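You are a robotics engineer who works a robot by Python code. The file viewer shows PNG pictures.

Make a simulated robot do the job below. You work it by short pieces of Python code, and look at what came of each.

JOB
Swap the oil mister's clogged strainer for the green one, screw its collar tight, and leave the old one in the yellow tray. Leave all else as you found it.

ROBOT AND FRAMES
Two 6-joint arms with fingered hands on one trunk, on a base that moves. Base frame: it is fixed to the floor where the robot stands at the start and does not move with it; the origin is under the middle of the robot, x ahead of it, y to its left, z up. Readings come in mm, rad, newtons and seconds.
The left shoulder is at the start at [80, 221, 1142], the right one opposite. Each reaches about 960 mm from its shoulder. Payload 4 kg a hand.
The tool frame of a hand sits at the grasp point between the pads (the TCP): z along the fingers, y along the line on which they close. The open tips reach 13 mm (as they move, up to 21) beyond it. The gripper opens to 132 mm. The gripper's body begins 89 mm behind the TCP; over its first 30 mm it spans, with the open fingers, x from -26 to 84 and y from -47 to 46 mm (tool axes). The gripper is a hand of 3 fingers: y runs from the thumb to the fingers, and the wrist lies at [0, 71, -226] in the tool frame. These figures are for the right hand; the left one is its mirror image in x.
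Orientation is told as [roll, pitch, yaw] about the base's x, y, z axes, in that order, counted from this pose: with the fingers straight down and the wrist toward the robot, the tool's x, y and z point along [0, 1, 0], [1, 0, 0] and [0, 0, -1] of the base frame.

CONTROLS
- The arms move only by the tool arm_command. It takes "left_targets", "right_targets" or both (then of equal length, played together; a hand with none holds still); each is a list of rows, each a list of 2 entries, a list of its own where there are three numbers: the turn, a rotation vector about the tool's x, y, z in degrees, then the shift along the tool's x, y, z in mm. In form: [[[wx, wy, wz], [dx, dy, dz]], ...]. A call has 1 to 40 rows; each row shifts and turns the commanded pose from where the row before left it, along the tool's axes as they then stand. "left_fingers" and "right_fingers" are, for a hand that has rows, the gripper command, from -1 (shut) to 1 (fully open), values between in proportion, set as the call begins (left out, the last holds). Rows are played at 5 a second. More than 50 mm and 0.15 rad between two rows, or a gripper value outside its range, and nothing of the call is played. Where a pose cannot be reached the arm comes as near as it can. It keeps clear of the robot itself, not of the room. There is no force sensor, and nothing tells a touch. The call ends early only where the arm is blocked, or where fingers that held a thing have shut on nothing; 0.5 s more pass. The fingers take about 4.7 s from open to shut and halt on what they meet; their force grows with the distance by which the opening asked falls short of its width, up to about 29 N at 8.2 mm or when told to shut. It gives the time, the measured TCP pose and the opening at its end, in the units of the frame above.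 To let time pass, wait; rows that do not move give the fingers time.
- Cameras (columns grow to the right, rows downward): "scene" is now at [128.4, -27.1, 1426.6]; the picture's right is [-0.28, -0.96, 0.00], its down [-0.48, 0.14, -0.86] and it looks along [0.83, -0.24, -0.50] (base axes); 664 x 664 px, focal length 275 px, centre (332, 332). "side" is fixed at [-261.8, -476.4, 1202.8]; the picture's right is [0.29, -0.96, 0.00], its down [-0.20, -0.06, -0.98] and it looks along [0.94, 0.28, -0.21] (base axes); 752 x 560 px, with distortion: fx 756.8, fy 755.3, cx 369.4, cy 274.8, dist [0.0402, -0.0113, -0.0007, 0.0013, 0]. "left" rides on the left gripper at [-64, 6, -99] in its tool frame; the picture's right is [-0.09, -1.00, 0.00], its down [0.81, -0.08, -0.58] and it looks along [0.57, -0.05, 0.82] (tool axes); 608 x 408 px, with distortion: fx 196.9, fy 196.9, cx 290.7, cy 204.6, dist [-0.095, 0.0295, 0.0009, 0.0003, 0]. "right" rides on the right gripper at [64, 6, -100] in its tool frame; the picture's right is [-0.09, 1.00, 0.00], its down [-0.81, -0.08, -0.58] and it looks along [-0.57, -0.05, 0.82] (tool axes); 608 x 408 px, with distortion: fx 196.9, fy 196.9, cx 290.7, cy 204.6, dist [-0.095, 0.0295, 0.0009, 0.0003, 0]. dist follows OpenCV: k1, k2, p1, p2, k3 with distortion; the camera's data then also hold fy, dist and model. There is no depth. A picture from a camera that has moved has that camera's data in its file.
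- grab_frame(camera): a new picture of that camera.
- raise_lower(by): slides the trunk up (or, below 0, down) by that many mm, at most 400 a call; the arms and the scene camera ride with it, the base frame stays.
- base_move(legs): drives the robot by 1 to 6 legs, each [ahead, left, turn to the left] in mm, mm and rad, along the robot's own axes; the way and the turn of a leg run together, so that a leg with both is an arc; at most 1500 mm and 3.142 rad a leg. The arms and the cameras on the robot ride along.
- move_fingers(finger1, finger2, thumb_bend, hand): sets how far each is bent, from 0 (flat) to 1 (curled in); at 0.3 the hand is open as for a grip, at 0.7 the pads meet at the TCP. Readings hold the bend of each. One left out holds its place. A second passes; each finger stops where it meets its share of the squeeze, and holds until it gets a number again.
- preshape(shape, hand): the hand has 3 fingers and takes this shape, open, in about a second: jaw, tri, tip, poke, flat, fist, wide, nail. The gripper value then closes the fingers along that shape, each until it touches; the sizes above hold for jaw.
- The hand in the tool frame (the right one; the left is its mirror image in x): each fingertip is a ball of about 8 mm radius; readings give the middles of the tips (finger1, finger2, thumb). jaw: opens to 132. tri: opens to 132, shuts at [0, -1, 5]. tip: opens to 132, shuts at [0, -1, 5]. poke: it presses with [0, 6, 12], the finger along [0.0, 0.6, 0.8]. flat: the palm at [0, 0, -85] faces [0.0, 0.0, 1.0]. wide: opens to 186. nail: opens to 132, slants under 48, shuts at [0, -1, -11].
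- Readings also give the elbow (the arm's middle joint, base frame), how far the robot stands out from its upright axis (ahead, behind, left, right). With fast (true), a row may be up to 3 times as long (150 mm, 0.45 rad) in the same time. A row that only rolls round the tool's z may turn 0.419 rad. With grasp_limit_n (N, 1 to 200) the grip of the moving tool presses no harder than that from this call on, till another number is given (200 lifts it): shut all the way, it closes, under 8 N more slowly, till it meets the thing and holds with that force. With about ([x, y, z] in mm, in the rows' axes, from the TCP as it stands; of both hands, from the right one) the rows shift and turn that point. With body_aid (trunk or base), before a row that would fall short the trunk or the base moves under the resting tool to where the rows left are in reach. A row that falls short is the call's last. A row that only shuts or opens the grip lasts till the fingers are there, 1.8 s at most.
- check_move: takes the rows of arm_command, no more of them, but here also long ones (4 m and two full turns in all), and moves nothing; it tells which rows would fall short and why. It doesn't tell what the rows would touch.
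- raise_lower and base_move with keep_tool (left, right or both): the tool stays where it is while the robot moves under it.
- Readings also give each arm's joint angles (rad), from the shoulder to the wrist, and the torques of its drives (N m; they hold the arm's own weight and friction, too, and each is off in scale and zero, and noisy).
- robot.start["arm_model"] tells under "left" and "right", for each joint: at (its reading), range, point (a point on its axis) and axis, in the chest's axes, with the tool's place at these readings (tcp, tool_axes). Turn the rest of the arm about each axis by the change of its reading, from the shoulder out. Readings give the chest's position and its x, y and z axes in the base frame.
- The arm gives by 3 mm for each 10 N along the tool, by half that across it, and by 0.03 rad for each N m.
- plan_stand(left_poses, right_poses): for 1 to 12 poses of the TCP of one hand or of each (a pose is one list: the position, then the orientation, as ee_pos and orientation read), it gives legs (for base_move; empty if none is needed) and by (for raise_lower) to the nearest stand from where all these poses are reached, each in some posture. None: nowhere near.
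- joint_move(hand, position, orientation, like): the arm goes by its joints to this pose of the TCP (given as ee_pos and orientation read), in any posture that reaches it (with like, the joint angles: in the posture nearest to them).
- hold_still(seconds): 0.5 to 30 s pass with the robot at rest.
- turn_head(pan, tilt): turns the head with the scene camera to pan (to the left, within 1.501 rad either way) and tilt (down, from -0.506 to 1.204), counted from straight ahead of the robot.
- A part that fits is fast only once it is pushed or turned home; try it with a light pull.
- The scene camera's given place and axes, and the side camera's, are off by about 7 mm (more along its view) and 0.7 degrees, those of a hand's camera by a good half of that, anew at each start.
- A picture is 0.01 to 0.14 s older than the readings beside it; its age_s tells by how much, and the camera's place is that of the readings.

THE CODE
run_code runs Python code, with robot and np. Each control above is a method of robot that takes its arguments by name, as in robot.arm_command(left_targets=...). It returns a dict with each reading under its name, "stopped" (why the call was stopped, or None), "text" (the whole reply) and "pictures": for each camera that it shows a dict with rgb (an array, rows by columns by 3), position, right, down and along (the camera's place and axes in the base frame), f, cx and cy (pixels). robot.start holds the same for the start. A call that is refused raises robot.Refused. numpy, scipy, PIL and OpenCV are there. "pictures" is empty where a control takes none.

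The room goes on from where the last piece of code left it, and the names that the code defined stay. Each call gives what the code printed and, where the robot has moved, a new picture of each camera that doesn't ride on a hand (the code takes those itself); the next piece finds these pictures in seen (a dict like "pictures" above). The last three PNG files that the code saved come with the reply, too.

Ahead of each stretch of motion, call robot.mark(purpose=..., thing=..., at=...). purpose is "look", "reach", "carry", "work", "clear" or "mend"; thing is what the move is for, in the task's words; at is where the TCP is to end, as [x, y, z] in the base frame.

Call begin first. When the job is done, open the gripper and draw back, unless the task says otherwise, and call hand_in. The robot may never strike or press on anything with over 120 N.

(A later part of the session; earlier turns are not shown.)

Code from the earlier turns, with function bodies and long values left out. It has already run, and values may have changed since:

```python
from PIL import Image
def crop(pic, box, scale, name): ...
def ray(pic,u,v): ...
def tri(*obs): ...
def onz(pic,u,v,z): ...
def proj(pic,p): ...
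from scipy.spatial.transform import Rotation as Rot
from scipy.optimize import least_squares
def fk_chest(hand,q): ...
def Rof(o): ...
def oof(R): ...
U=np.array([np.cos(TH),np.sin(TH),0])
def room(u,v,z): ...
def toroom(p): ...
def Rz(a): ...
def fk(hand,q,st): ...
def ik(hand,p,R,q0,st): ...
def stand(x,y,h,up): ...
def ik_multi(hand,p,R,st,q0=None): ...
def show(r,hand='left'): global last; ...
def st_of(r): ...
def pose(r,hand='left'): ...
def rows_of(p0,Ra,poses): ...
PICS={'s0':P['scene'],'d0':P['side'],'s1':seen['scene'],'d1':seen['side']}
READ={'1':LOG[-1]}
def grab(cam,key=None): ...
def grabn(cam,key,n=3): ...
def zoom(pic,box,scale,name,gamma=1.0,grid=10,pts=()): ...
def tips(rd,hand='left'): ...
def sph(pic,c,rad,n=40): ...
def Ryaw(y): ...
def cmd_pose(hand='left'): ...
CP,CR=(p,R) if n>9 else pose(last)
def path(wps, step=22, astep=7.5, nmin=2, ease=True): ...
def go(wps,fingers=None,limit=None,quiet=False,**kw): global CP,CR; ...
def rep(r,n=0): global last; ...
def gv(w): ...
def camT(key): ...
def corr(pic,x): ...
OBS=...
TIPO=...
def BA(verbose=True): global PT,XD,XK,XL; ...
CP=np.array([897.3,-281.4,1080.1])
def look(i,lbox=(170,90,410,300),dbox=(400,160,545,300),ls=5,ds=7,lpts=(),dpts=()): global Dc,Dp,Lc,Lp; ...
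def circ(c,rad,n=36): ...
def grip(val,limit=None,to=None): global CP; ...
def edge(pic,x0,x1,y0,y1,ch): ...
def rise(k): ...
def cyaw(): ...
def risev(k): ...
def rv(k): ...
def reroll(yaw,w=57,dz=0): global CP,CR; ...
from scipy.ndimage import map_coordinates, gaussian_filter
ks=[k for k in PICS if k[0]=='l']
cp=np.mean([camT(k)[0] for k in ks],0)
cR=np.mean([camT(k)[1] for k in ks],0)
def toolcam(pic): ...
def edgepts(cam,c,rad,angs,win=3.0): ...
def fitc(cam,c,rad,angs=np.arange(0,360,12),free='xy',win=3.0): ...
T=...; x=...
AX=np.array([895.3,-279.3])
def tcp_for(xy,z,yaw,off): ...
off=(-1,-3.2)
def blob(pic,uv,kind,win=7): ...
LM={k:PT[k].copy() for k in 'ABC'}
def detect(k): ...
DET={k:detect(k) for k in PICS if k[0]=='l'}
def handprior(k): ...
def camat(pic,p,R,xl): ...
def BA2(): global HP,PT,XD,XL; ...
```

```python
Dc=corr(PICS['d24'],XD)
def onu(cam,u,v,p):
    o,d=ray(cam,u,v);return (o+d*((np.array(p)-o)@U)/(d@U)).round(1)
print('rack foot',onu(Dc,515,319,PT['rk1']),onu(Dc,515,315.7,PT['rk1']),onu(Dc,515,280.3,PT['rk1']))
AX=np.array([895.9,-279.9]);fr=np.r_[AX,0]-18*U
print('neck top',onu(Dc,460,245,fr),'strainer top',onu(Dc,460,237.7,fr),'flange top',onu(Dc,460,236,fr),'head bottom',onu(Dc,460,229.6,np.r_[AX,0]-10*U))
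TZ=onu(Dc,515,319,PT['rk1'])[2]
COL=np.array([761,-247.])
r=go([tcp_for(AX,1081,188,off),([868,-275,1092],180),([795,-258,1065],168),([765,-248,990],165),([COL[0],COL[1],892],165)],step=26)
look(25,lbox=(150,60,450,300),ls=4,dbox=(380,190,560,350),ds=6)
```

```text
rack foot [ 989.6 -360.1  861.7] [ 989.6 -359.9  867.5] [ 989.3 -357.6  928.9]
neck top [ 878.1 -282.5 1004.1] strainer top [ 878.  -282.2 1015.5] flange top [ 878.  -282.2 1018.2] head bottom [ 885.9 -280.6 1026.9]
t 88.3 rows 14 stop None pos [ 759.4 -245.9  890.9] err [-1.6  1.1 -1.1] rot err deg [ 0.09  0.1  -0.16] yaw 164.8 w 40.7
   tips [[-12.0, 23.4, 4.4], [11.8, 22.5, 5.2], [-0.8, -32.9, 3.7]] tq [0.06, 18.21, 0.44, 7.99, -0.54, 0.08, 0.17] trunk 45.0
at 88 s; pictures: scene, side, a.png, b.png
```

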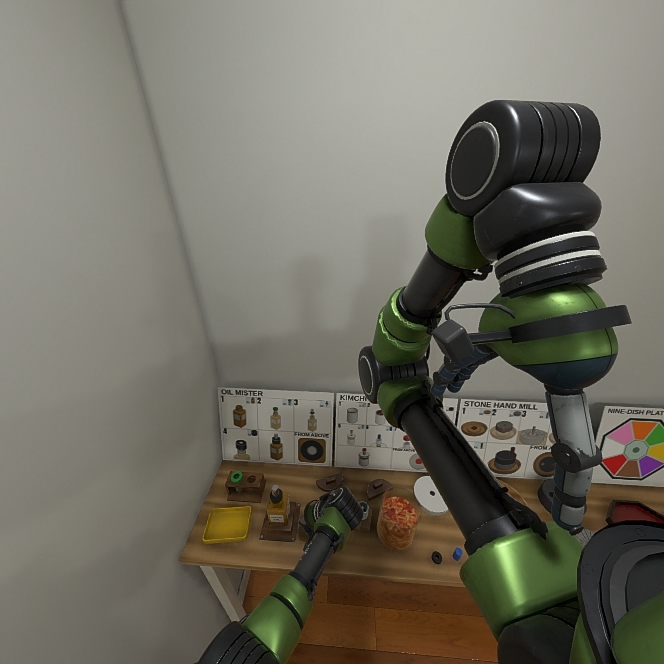

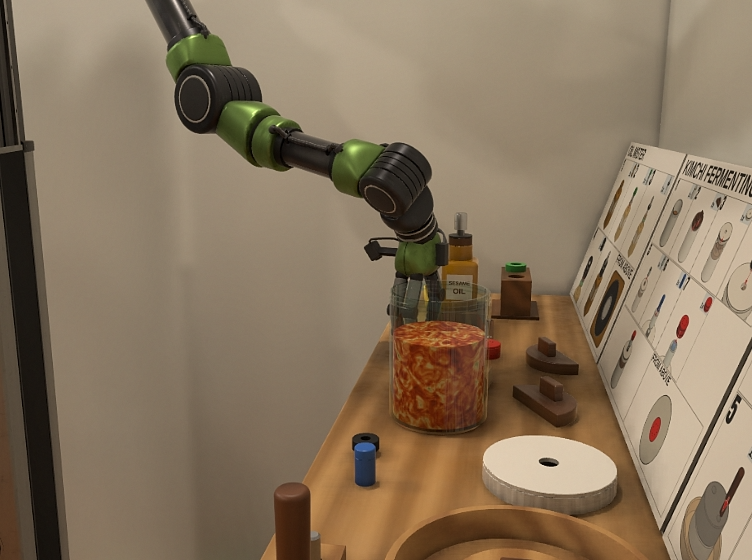

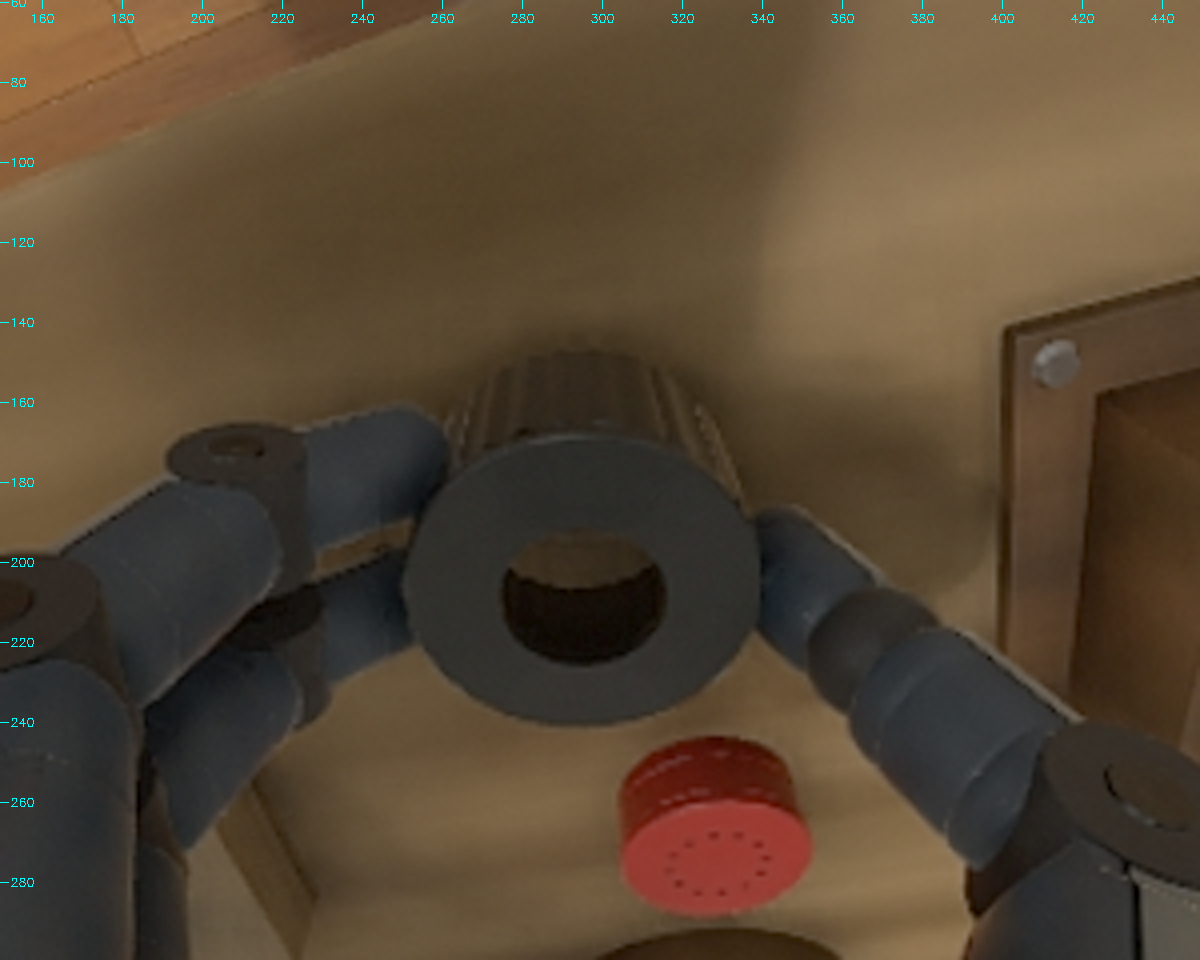

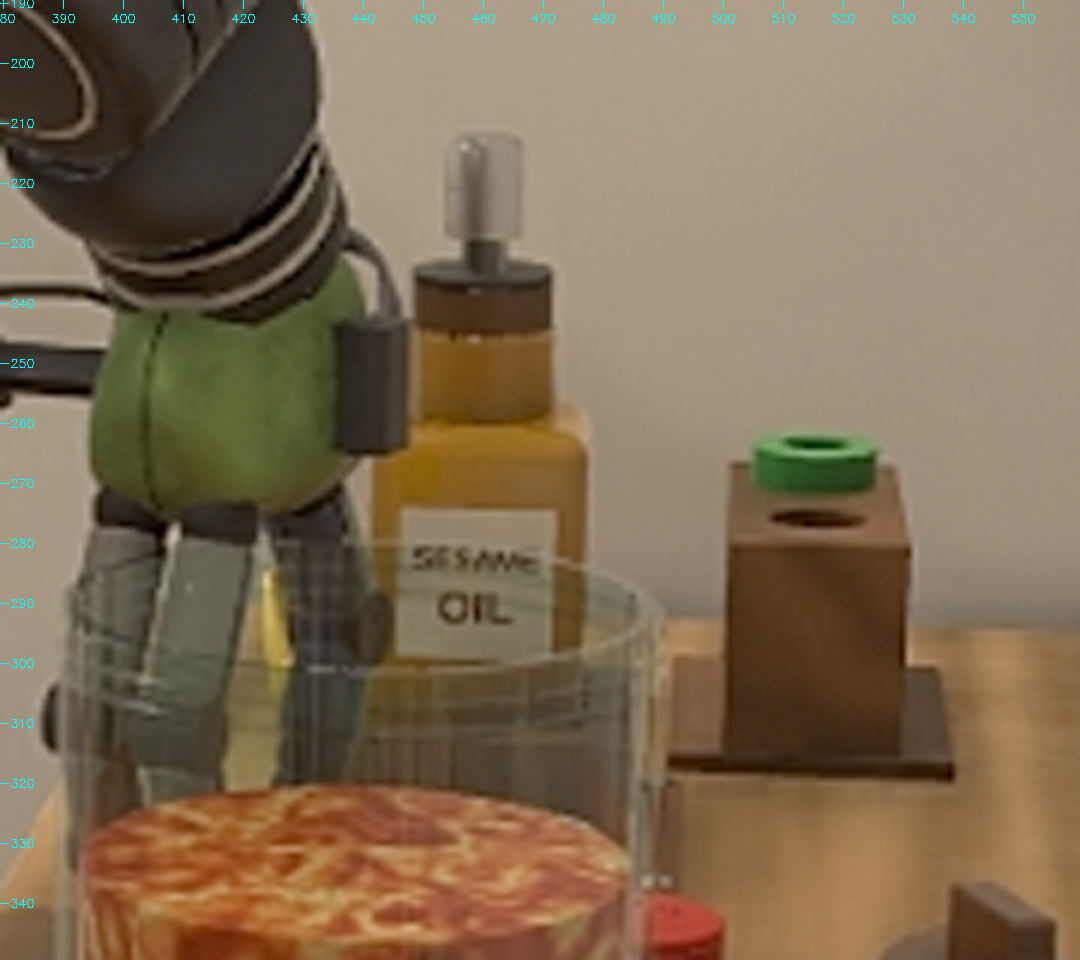

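```python
robot.mark(purpose='carry',thing="oil mister's collar",at=[761,-247,882])
r=go([([COL[0],COL[1],882.3],165)],nmin=3)
robot.mark(purpose='clear',thing="oil mister's collar",at=[761,-247,882])
r=grip(gv(58));grabn('left','l26',2)
robot.mark(purpose='reach',thing="oil mister's pump",at=[896,-281,1045])
r=go([([762,-247,930],165),([772,-250,1020],160),([820,-262,1082],147),([880,-277,1088],137),tcp_for(AX,1068,135,(0,2))],step=28)
look(27)
```

```text
t 89.4 rows 3 stop None pos [ 760.3 -246.7  881.5] err [-0.7  0.3 -0.8] rot err deg [ 0.09  0.1  -0.16] yaw 164.8 w 40.7
   tips [[-12.0, 23.4, 4.4], [11.8, 22.5, 5.2], [-0.8, -32.9, 3.7]] tq [-1.04, 18.52, 0.35, 8.11, -0.51, 0.18, 0.13] trunk 45.0
t 90.6 rows 1 stop None pos [ 760.2 -246.6  881.5] err [-0.8  0.4 -0.8] rot err deg [ 0.09  0.1  -0.16] yaw 164.8 w 58.4
   tips [[-11.8, 35.8, 5.1], [11.4, 36.4, 5.4], [0.7, -38.7, 4.1]] tq [-0.81, 17.45, 0.21, 8.48, -0.45, 0.13, 0.24] trunk 45.0
t 93.8 rows 12 stop None pos [ 900.1 -279.5 1068.8] err [2.8 1.8 0.8] rot err deg [ 0.08  0.16 -0.01] yaw 135.0 w 57.6
   tips [[-11.8, 35.8, 5.1], [11.4, 36.4, 5.4], [-0.2, -37.3, 3.7]] tq [-0.75, 16.42, 0.21, 9.51, -0.34, 0.61, 0.16] trunk 45.0
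at 94 s; pictures: scene, side, a.png, b.png
```

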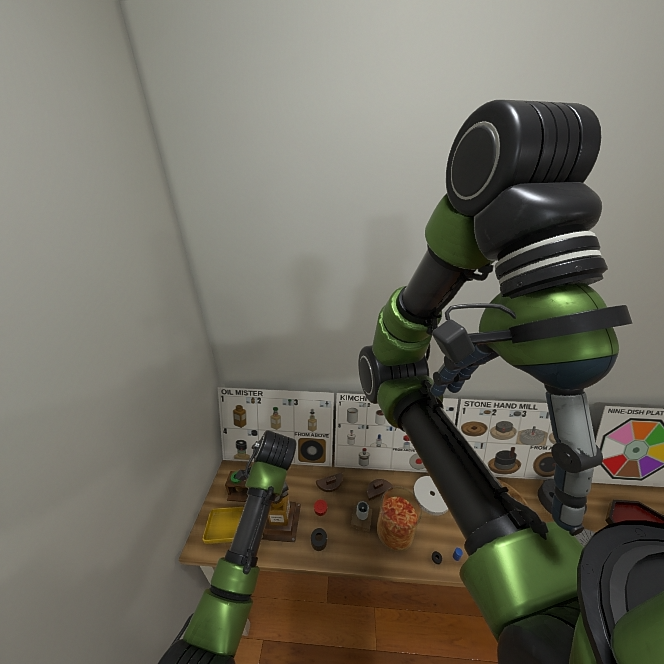

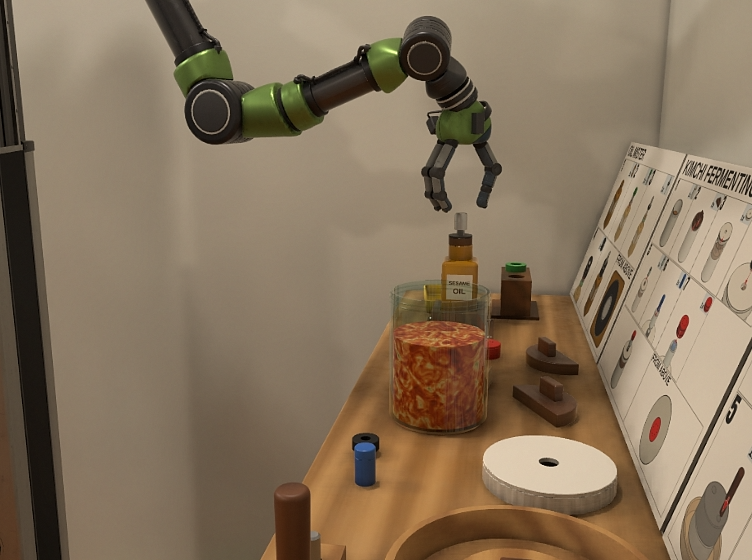

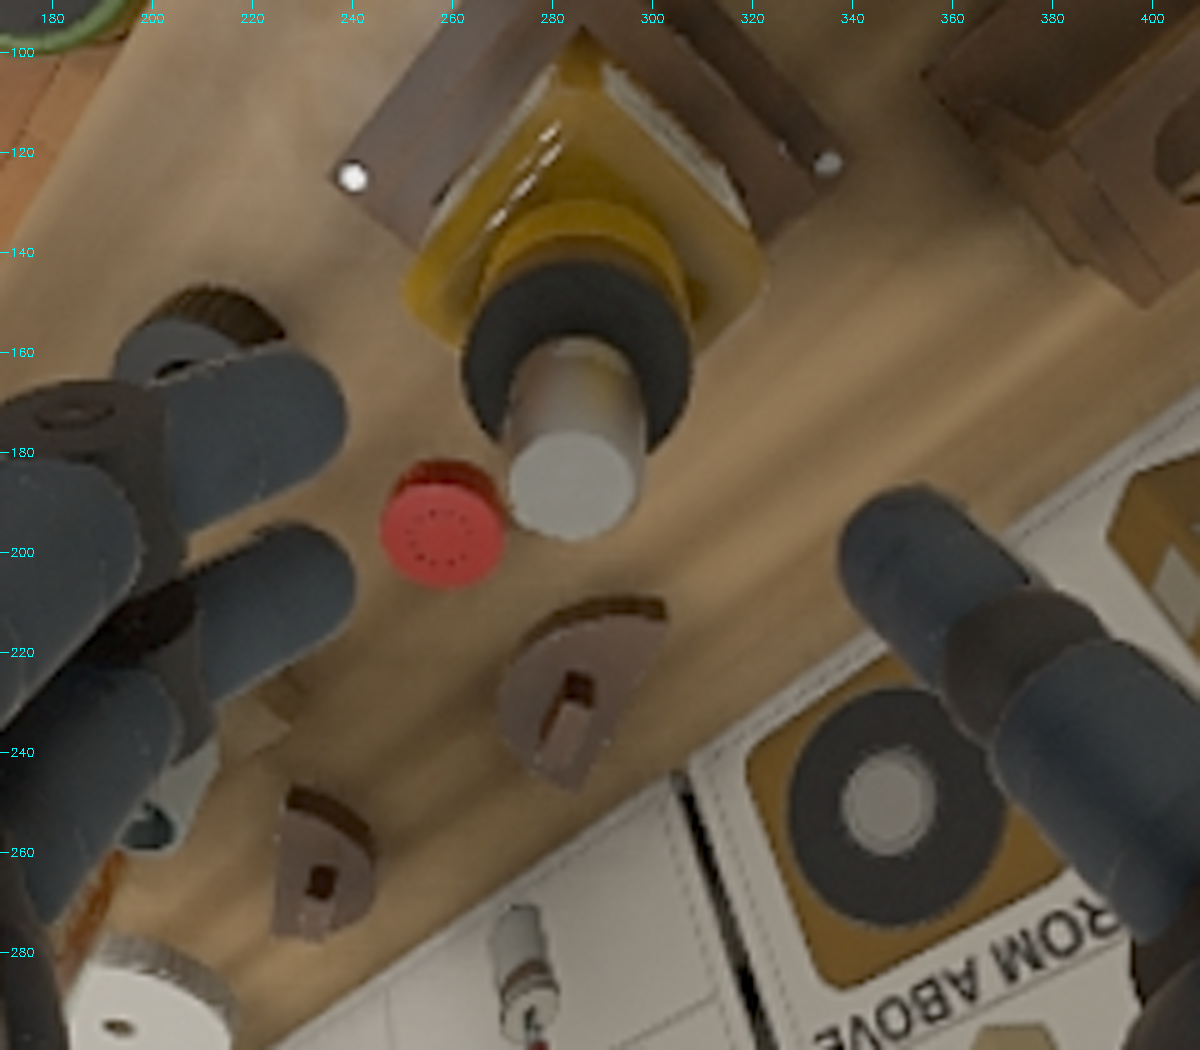

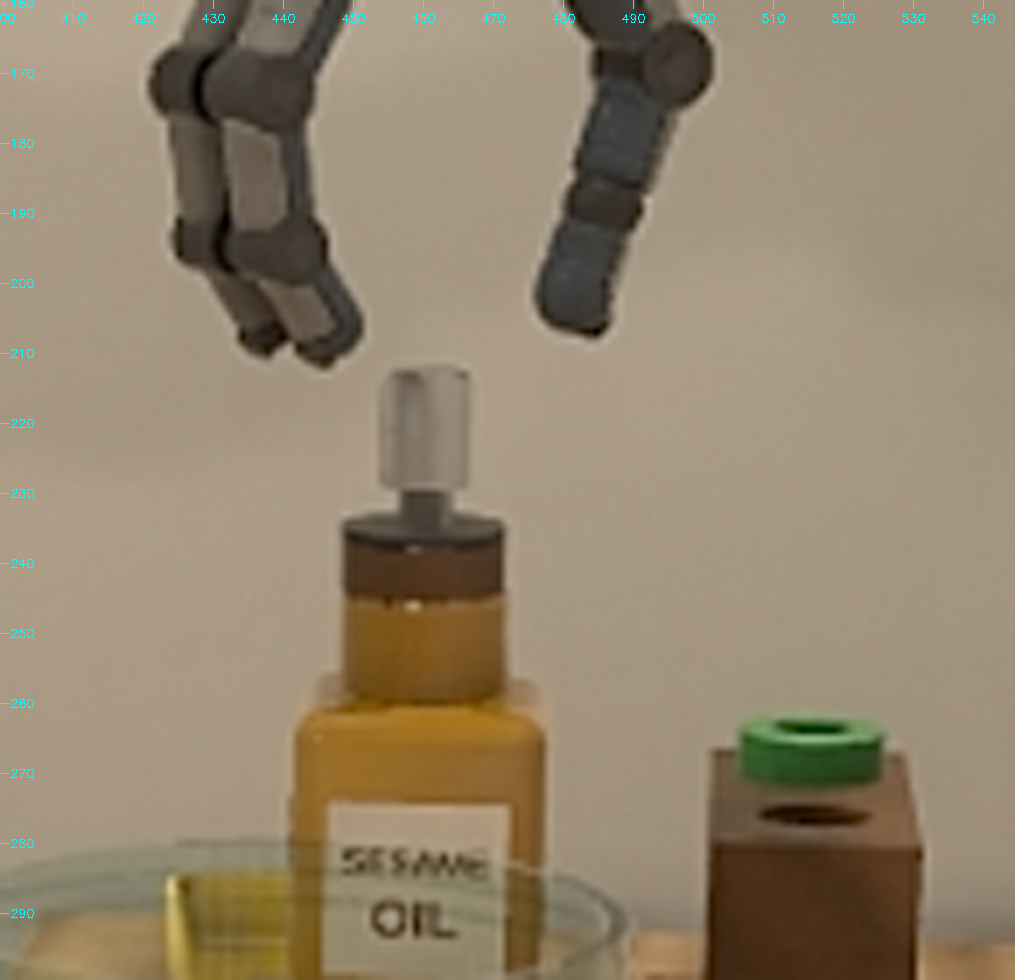

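```python
def handpose(k):
    D_=detect(k);p0,R0_=handprior(k);ns=list(D_)
    def H(x): return p0+x[:3],Rot.from_rotvec(x[3:]).as_matrix()@R0_
    def f(x):
        res=[x/[.6,.6,.6,.002,.002,.002]]
        if ns: res.append(((proj(camat(PICS[k],*H(x),XL),np.array([PT[n] for n in ns]))-np.array([D_[n] for n in ns]))/np.array([0.25 if n in 'ABCD' else 0.7 for n in ns])[:,None]).ravel())
        return np.concatenate(res)
    s=least_squares(f,np.zeros(6),loss='soft_l1',x_scale='jac');p,R=H(s.x)
    print(k,'hand',p.round(1),np.degrees(oof(R)).round(2),ns,'cost',round(s.cost,1))
    return p,R,camat(PICS[k],p,R,XL)
p,R,cam=handpose('l27')
print(fitc(cam,[*AX,1018.2],18,np.arange(-70,160,10),'xyr'),fitc(cam,[*AX,1052.8],8,free='xyr'))
p6,R6,cam6=handpose('l26');x=fitc(cam6,[763,-247,891.7],23.8,free='xyr',win=5);print('collar on table',x);COLXY=x[0][:2]
PA=fitc(cam,[*AX,1052.8],8,free='xyr')[0][:2]
r=go([tcp_for(PA,1044,135,(0,1.5))],fingers=gv(33),nmin=4)
look(28);p,R,cam=handpose('l28');x=fitc(cam,[*PA,1052.8],8,free='xyr');print(x,'in tool',R.T@(x[0][:3]-p))
```

```text
Traceback (most recent call last):
  File "code32", line 12, in <module>
    p,R,cam=handpose('l27')
            ~~~~~~~~^^^^^^^
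  File "code32", line 3, in handpose
    D_=detect(k);p0,R0_=handprior(k);ns=list(D_)
  File "code29", line 20, in detect
    uv=proj(cam,PT[n])
                ~~^^^
KeyError: 'red'
at 94 s; pictures: none, as the robot has not moved
```

```python
def detect(k):
    cam=corr(PICS[k],XL);o={}
    for n in 'ABCD':
        b=blob(cam,proj(cam,LM[n]),0)
        if b and np.linalg.norm(b-proj(cam,LM[n]))<3.5: o[n]=b
    uv=proj(cam,PT['hole'])
    if 20<uv[0]<588 and 20<uv[1]<388:
        try:
            x,e,m=fitc(cam,PT['hole'],13.5,free='xyr')
            if m>=24 and e<0.35 and abs(x[3]-13.5)<1.6 and np.linalg.norm(x[:3]-PT['hole'])<4: o['hole']=tuple(proj(cam,x[:3]))
        except Exception: pass
    return o
p,R,cam=handpose('l27')
print(fitc(cam,[*AX,1018.2],18,np.arange(-70,160,10),'xyr'),fitc(cam,[*AX,1052.8],8,free='xyr'))
p6,R6,cam6=handpose('l26');x=fitc(cam6,[763,-247,891.7],23.8,free='xyr',win=5);print('collar on table',x);COLXY=x[0][:2]
PA=fitc(cam,[*AX,1052.8],8,free='xyr')[0][:2]
assert np.linalg.norm(PA-AX)<2.5
r=go([tcp_for(PA,1044,135,(0,1.5))],fingers=gv(33),nmin=4)
look(28);p,R,cam=handpose('l28');x=fitc(cam,[*PA,1052.8],8,free='xyr');print(x,'in tool',R.T@(x[0][:3]-p))
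```

```text
l27 hand [ 899.5 -279.9 1069.2] [  0.07  -0.2  134.99] ['A', 'B', 'C', 'hole'] cost 0.6
(array([ 896.59631438, -278.80420748, 1018.2       ,   18.38986742]), np.float64(0.09), 21) (array([ 896.06061963, -279.25417541, 1052.8       ,    8.12758245]), np.float64(0.16), 30)
l26 hand [ 760.6 -246.4  882.4] [ -0.06  -0.18 164.87] [] cost 0.0
collar on table (array([ 764.22520237, -248.01695182,  891.7       ,   24.28919244]), np.float64(0.22), 29)
t 95.1 rows 4 stop None pos [ 898.4 -279.1 1045.3] err [1.3 1.2 1.3] rot err deg [ 0.    0.08 -0.01] yaw 135.0 w 31.4
   tips [[-12.1, 23.8, 5.7], [12.3, 24.5, 6.5], [-0.3, -25.1, 3.7]] tq [-0.16, 16.11, 0.4, 9.64, -0.27, 0.51, 0.17] trunk 45.0
l28 hand [ 898.1 -279.7 1045.5] [  0.14  -0.05 135.05] ['A', 'B', 'C', 'hole'] cost 1.4
(array([ 895.76693302, -278.93469944, 1052.8       ,    8.11804913]), np.float64(0.11), 30) in tool [ 1.12953702  2.21597266 -7.29722387]
at 95 s; pictures: scene, side, a.png, b.png
```

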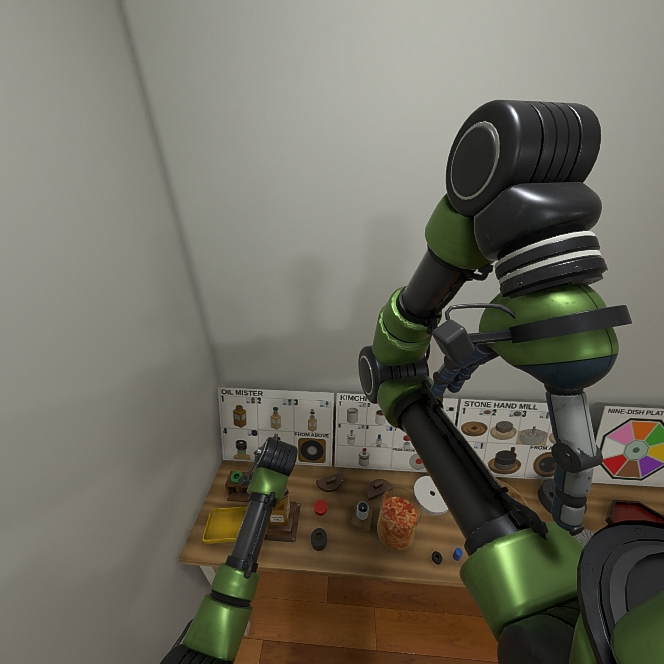

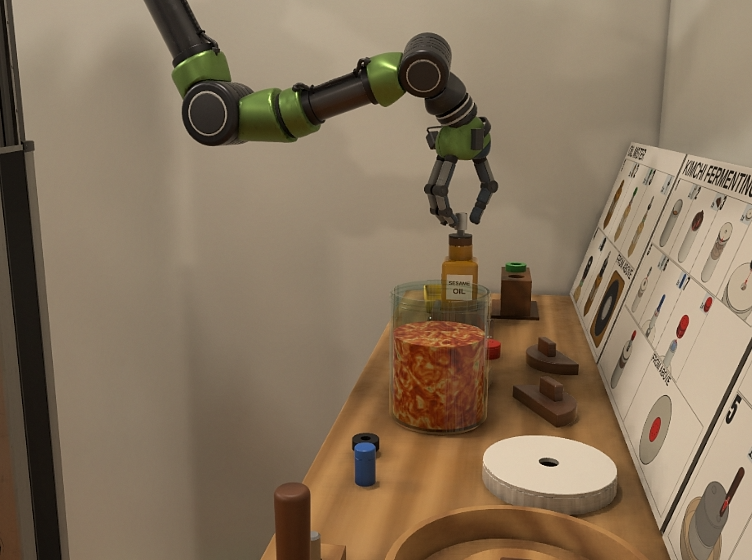

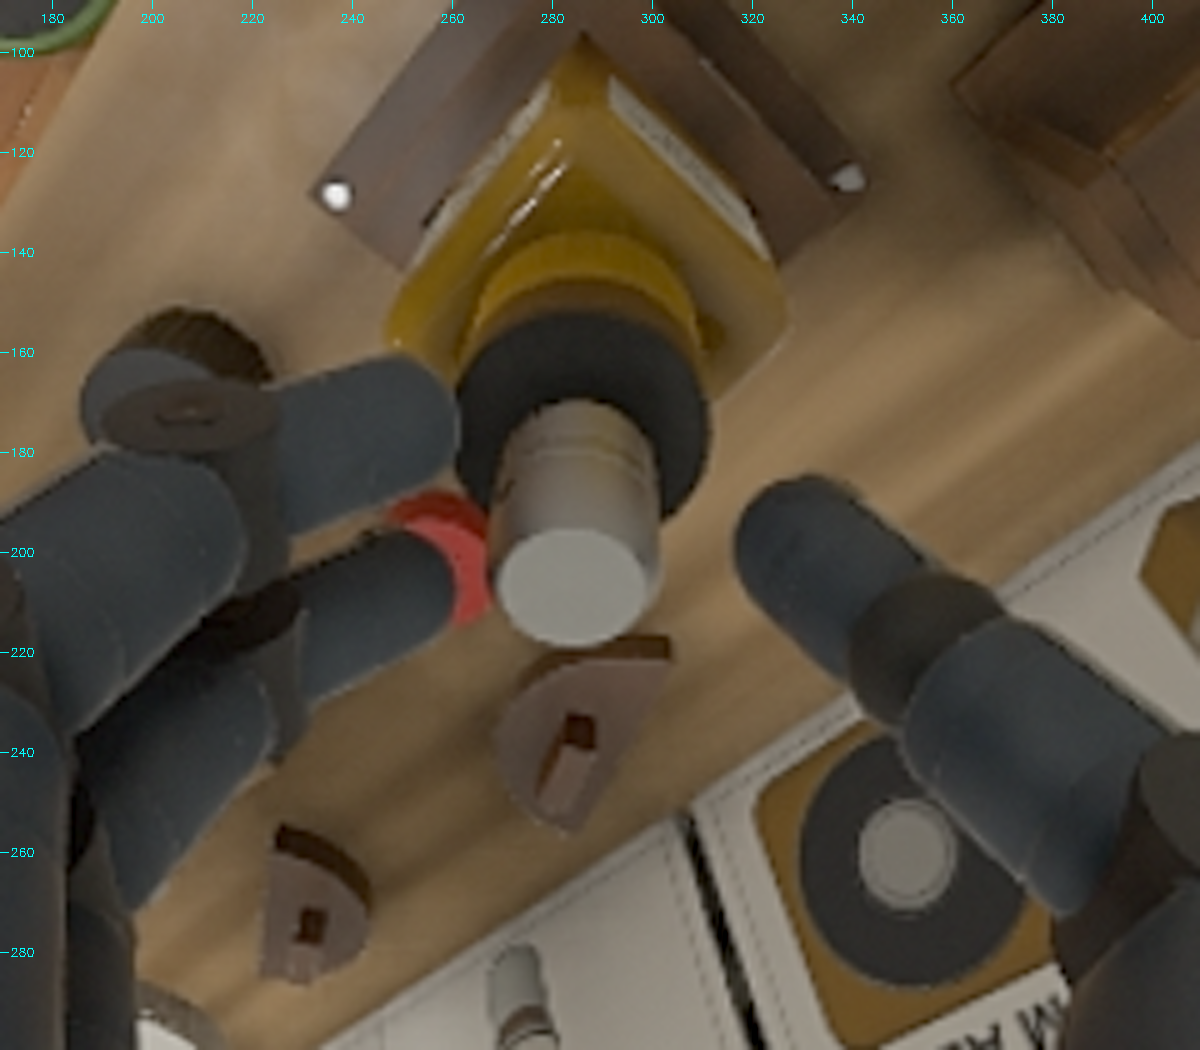

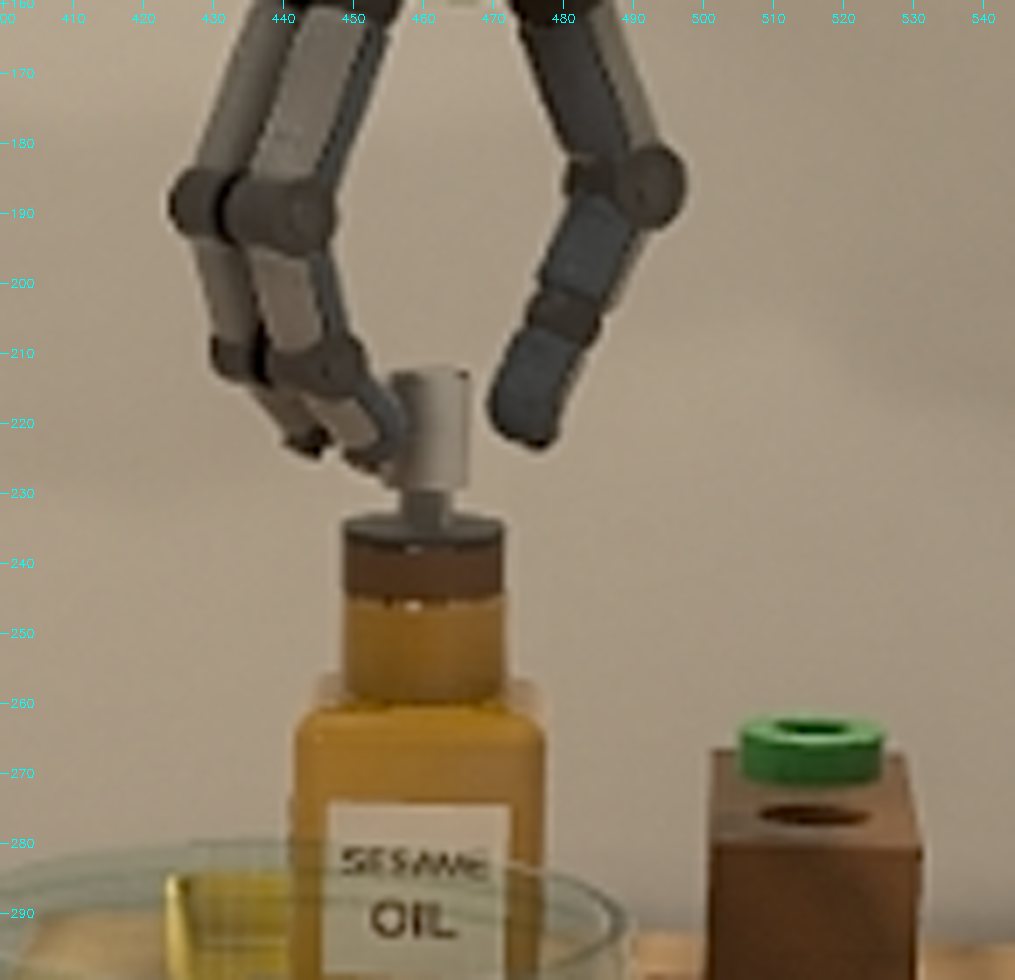

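```python
r=grip(-1,limit=8,to=CP+CR@np.array([0.9,0,0]))
r=robot.hold_still(seconds=0.5);rep(r)
look(29);p,R,cam=handpose('l29');x=fitc(cam,[*PA,1052.8],8,free='xyr');print(x,'in tool',R.T@(x[0][:3]-p))
a5=zoom(Lc,(200,90,380,280),4,None,0.6,20)
if 8<r['left_width']<22:
    robot.mark(purpose='carry',thing="oil mister's pump",at=[1022,-357,959])
    r=go([(CP+[0,0,26],135)],step=8)
    look(30)
    Image.fromarray(np.hstack([a5,zoom(Lc,(200,90,380,280),4,None,0.6,20)])).save('a.png')
```

```text
t 96.7 rows 1 stop None pos [ 897.4 -279.8 1043.6] err [ 0.9  1.2 -0.4] rot err deg [-0.08  0.16 -0.01] yaw 135.0 w 10.9
   tips [[-12.2, 13.0, 5.2], [12.1, 12.8, 5.0], [0.5, -14.6, 3.7]] tq [-0.28, 15.69, 0.48, 9.13, -0.25, 0.47, 0.23] trunk 45.0
t 97.2 rows 0 stop None pos [ 897.5 -279.7 1043.6] err [ 1.   1.3 -0.4] rot err deg [ 0.    0.24 -0.01] yaw 135.0 w 10.3
   tips [[-12.2, 13.0, 5.2], [12.1, 12.8, 5.0], [0.5, -14.6, 3.7]] tq [-0.17, 15.86, -0.15, 9.09, -0.27, 0.44, 0.19] trunk 45.0
l29 hand [ 897.6 -279.8 1044.3] [  0.12  -0.19 134.97] ['A', 'B', 'C', 'hole'] cost 0.5
(array([ 896.25657109, -278.50859645, 1052.8       ,    8.10430616]), np.float64(0.13), 30) in tool [ 0.08818166  1.9261223  -8.46364395]
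t 98.7 rows 5 stop None pos [ 898.5 -279.5 1068.7] err [ 2.   1.5 -1.3] rot err deg [ 0.    0.24 -0.01] yaw 135.0 w 10.3
   tips [[-12.2, 13.0, 5.2], [12.1, 12.8, 5.0], [0.5, -14.6, 3.7]] tq [-0.04, 17.78, 0.27, 10.11, -0.22, 0.43, 0.13] trunk 45.0
at 99 s; pictures: scene, side, b.png, a.png
```

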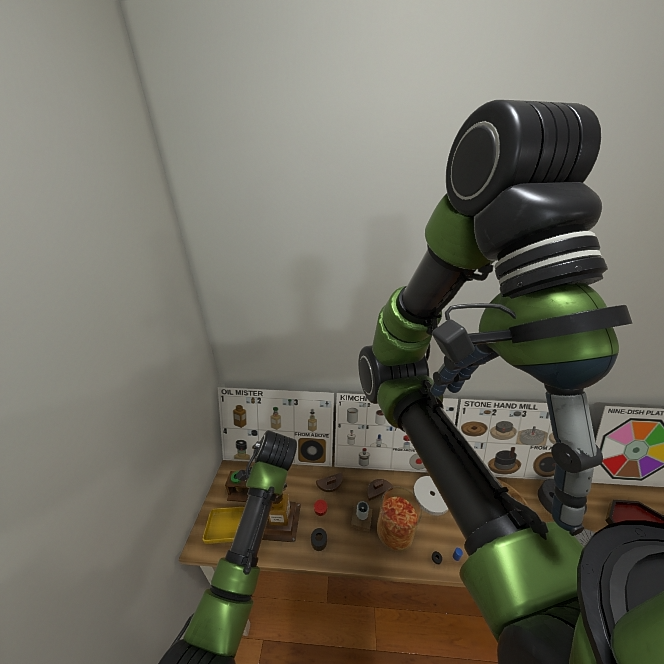

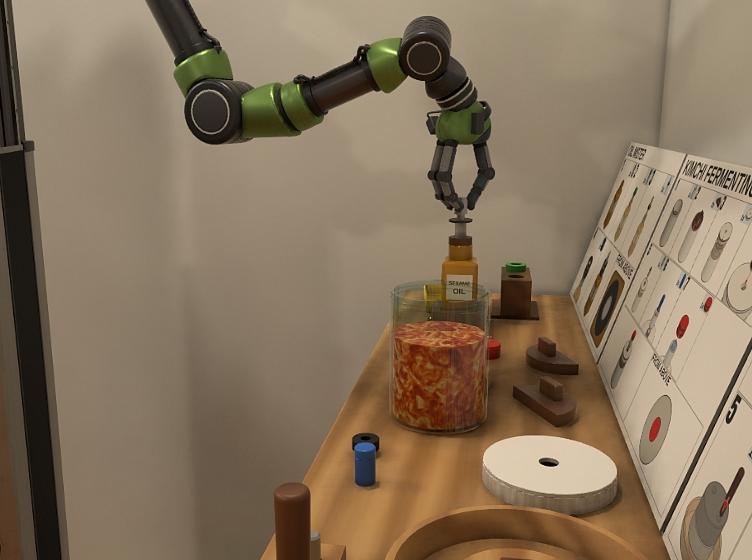

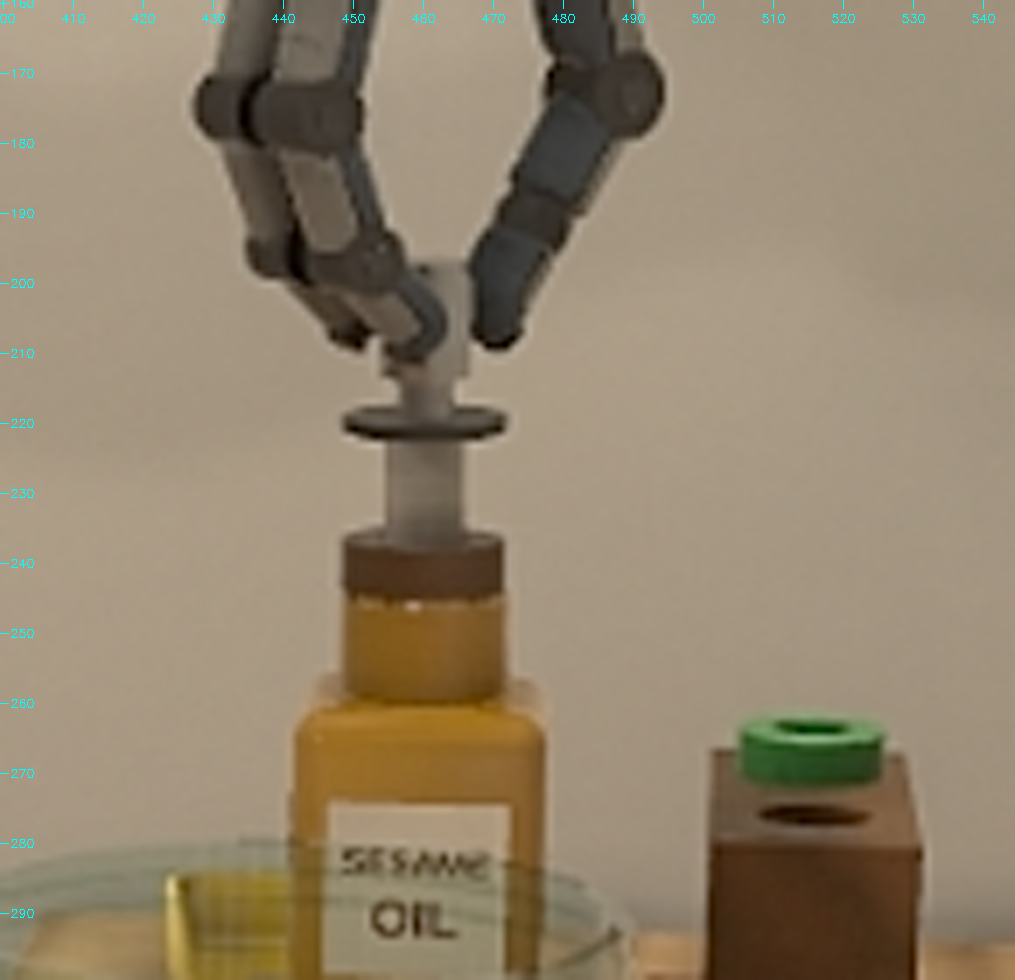

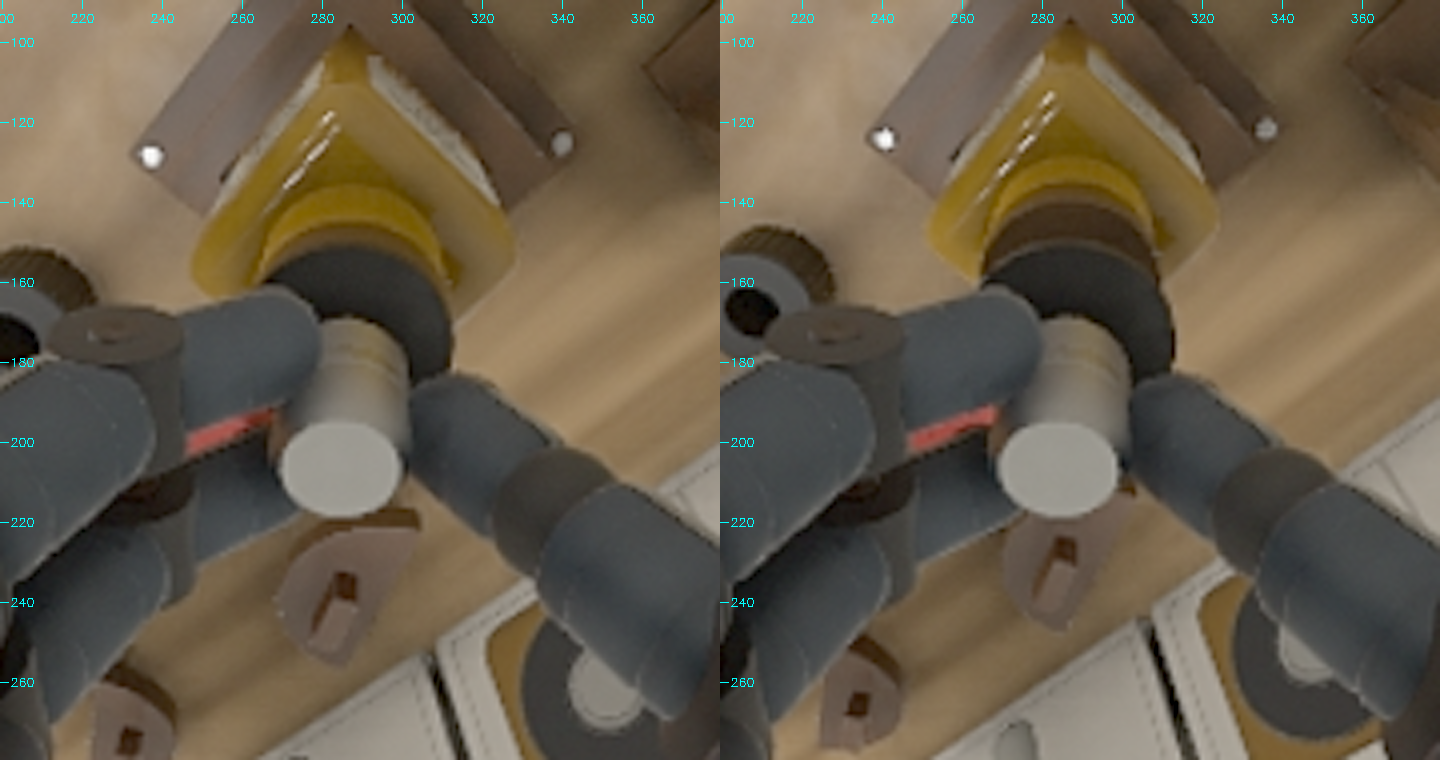

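```python
r=go([(CP+[-0.5,0,50],135)],step=13)
look(31,dbox=(400,140,545,290))
```

```text
t 100.2 rows 5 stop None pos [ 897.4 -280.3 1119.3] err [ 1.4  0.7 -0.7] rot err deg [-0.08  0.16 -0.01] yaw 135.0 w 10.3
   tips [[-12.2, 13.0, 5.2], [12.1, 12.8, 5.0], [0.5, -14.6, 3.7]] tq [0.22, 17.91, 0.17, 8.93, -0.38, 0.43, 0.15] trunk 45.0
at 100 s; pictures: scene, side, a.png, b.png
```

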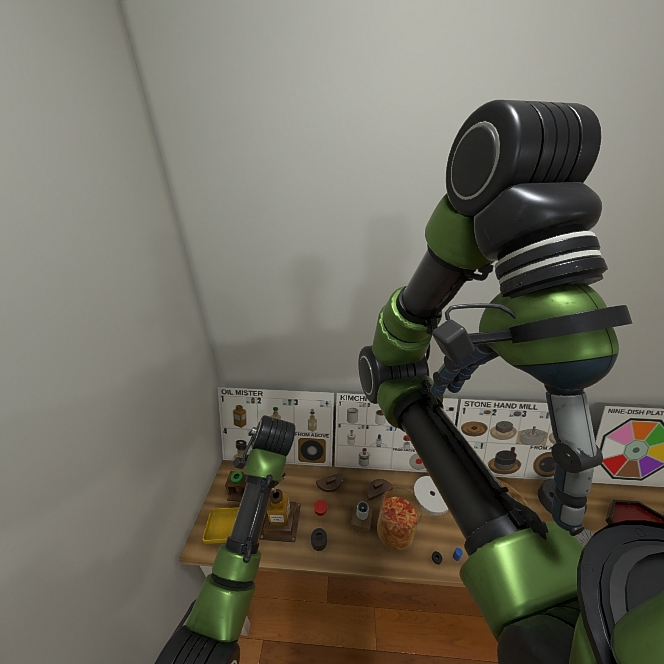

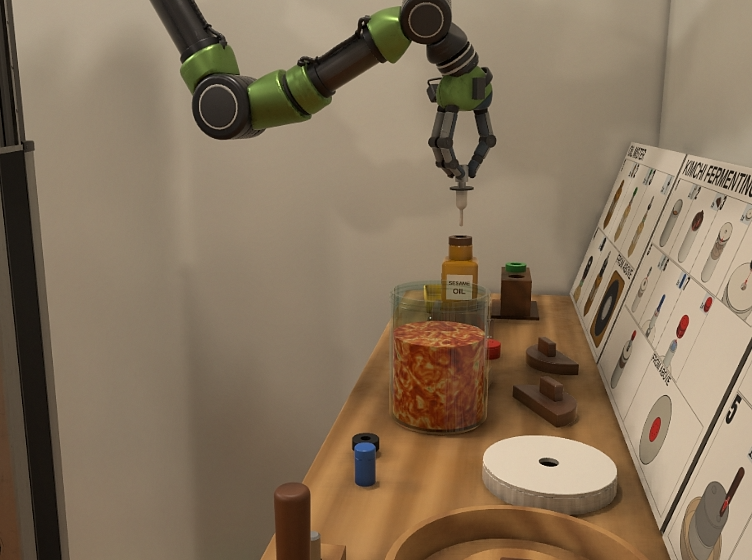

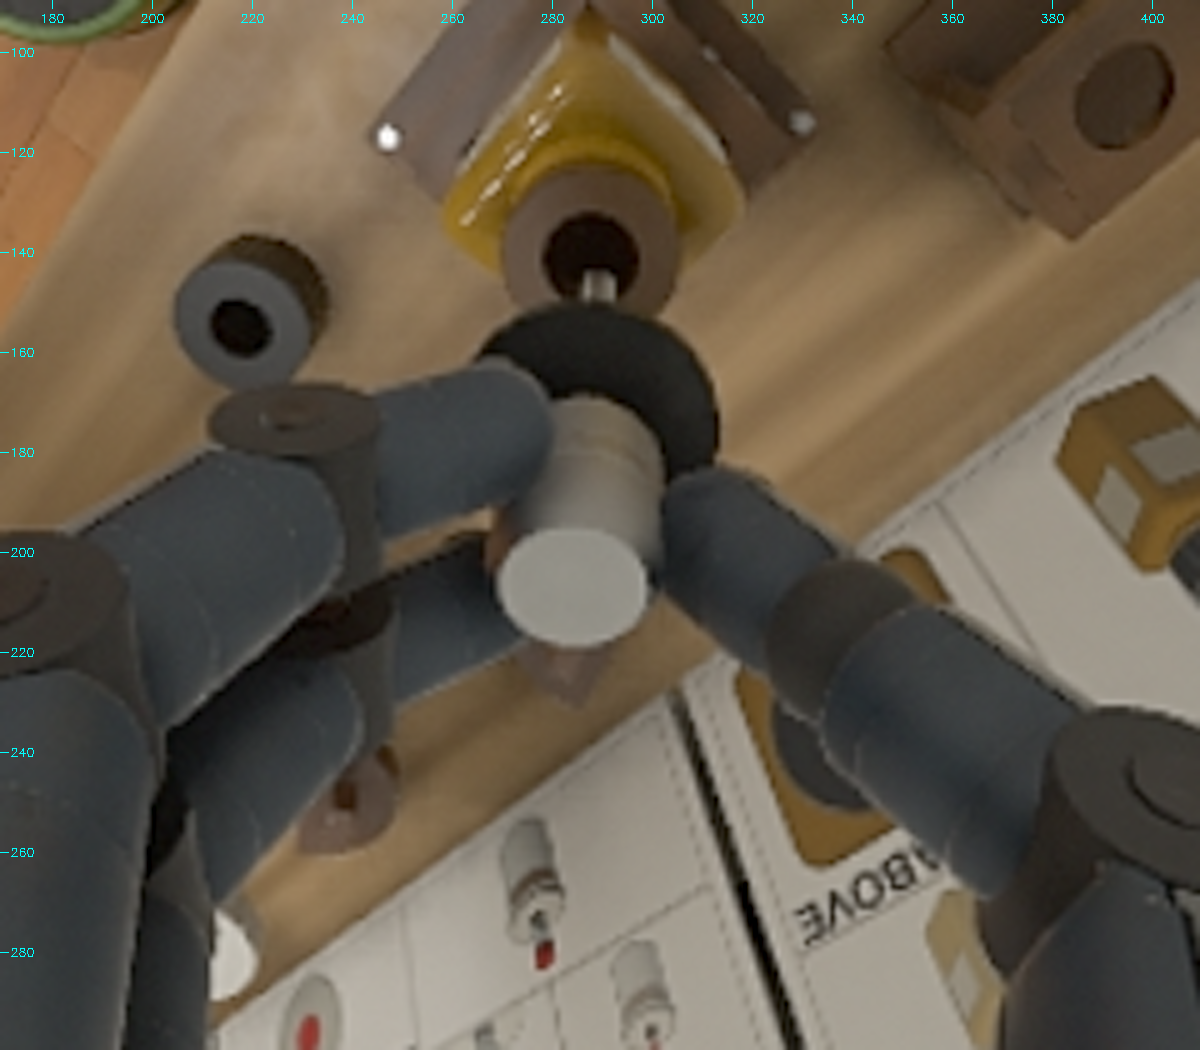

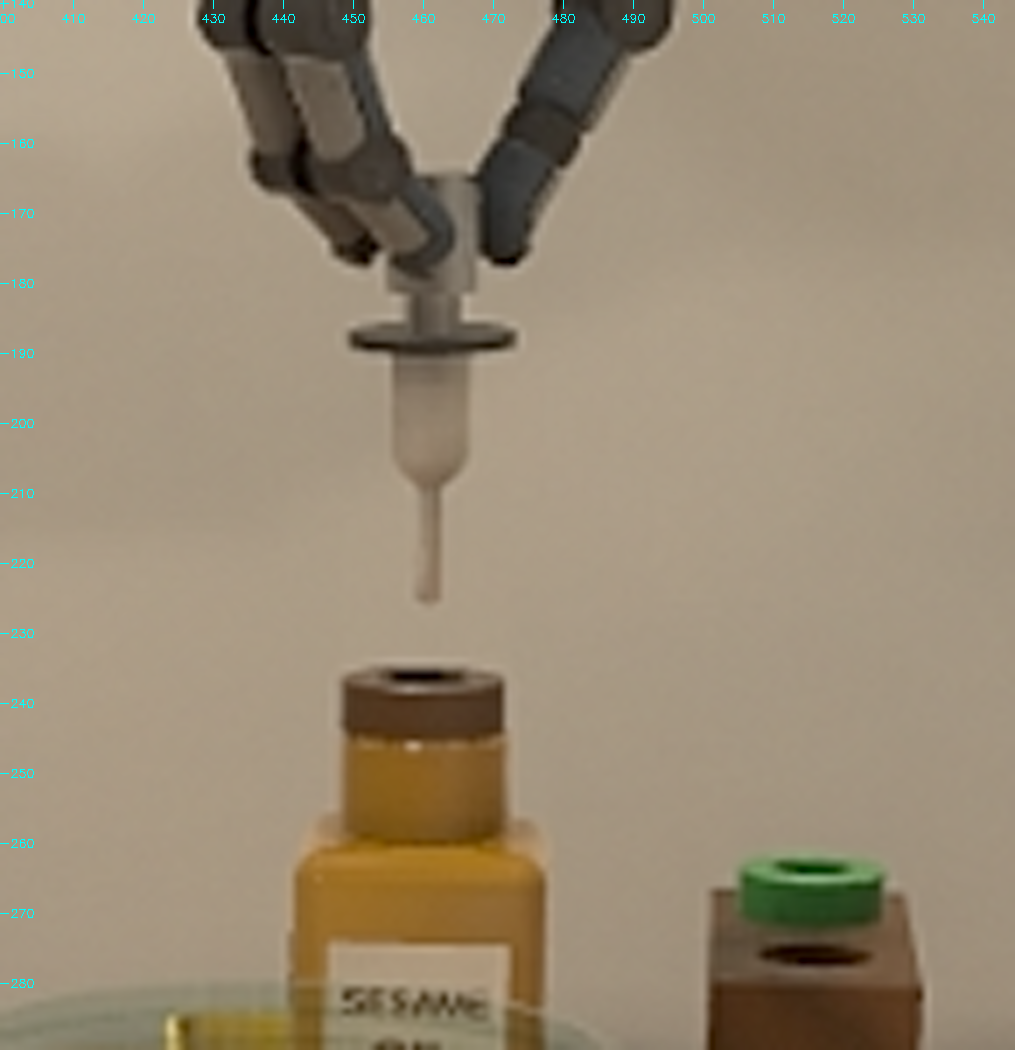

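```python
c2=camat(PICS['l2'],*HP['l2'],XL);c6=camat(PICS['l6'],*HP['l6'],XL)
tc=tri((c2,971/2.2-.5,52/2.2-.5),(c6,1166/2.2-.5,256/2.2-.5));print('table corner',tc,toroom(tc[0]),toroom(onz(c2,963/2.2,425/2.2,862)),toroom(PT['green']),toroom(PT['hole']))
p,R,cam=handpose('l31');print('strainer',fitc(cam,[*AX,1015.5],9.5,free='xyr'),'hole',fitc(cam,PT['hole'],13.5,free='xyr'),'collar',fitc(cam,[*COLXY,891.7],24,free='xyr'),fitc(cam,[*COLXY,891.7],11,free='xyr'))
SA=fitc(cam,[*AX,1015.5],9.5,free='xyr')[0][:2]
H=PT['hole'][:2];offp=(0,1.2)
r=go([([930,-300,1122],135),([1000,-343,1085],135),tcp_for(H,1028,135,offp)],step=24)
look(32,dbox=(440,180,585,330));p,R,cam=handpose('l32')
```

```text
table corner (array([1153.3, -128.3,  860.7]), [0.1, 0.1]) [266. 116. 861.] [ 270. -198.  862.] [161. -94. 941.] [109. -95. 930.]
l31 hand [ 897.5 -280.  1119.5] [  0.11  -0.07 134.96] ['A', 'B', 'C', 'hole'] cost 1.4
strainer (array([ 897.01062323, -278.84642054, 1015.5       ,    9.6627543 ]), np.float64(0.2), 29) hole (array([1021.45306038, -355.97302074,  929.79045669,   13.89465031]), np.float64(0.11), 30) collar (array([ 763.55496457, -247.63586996,  891.7       ,   23.81319167]), np.float64(0.18), 28) (array([ 763.23012516, -247.55419372,  891.7       ,   10.51742219]), np.float64(0.09), 30)
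t 102.7 rows 9 stop None pos [1024.3 -354.5 1027.6] err [ 1.9  2.1 -0.4] rot err deg [ 0.    0.24 -0.01] yaw 135.0 w 10.5
   tips [[-12.2, 13.0, 5.2], [12.1, 12.8, 5.0], [0.5, -14.6, 3.7]] tq [-0.61, 20.48, 0.94, 9.67, -0.36, 0.63, 0.15] trunk 45.0
l32 hand [1023.7 -354.3 1028.6] [  0.15  -0.21 134.97] ['B', 'C', 'hole'] cost 1.0
at 103 s; pictures: scene, side, a.png, b.png
```

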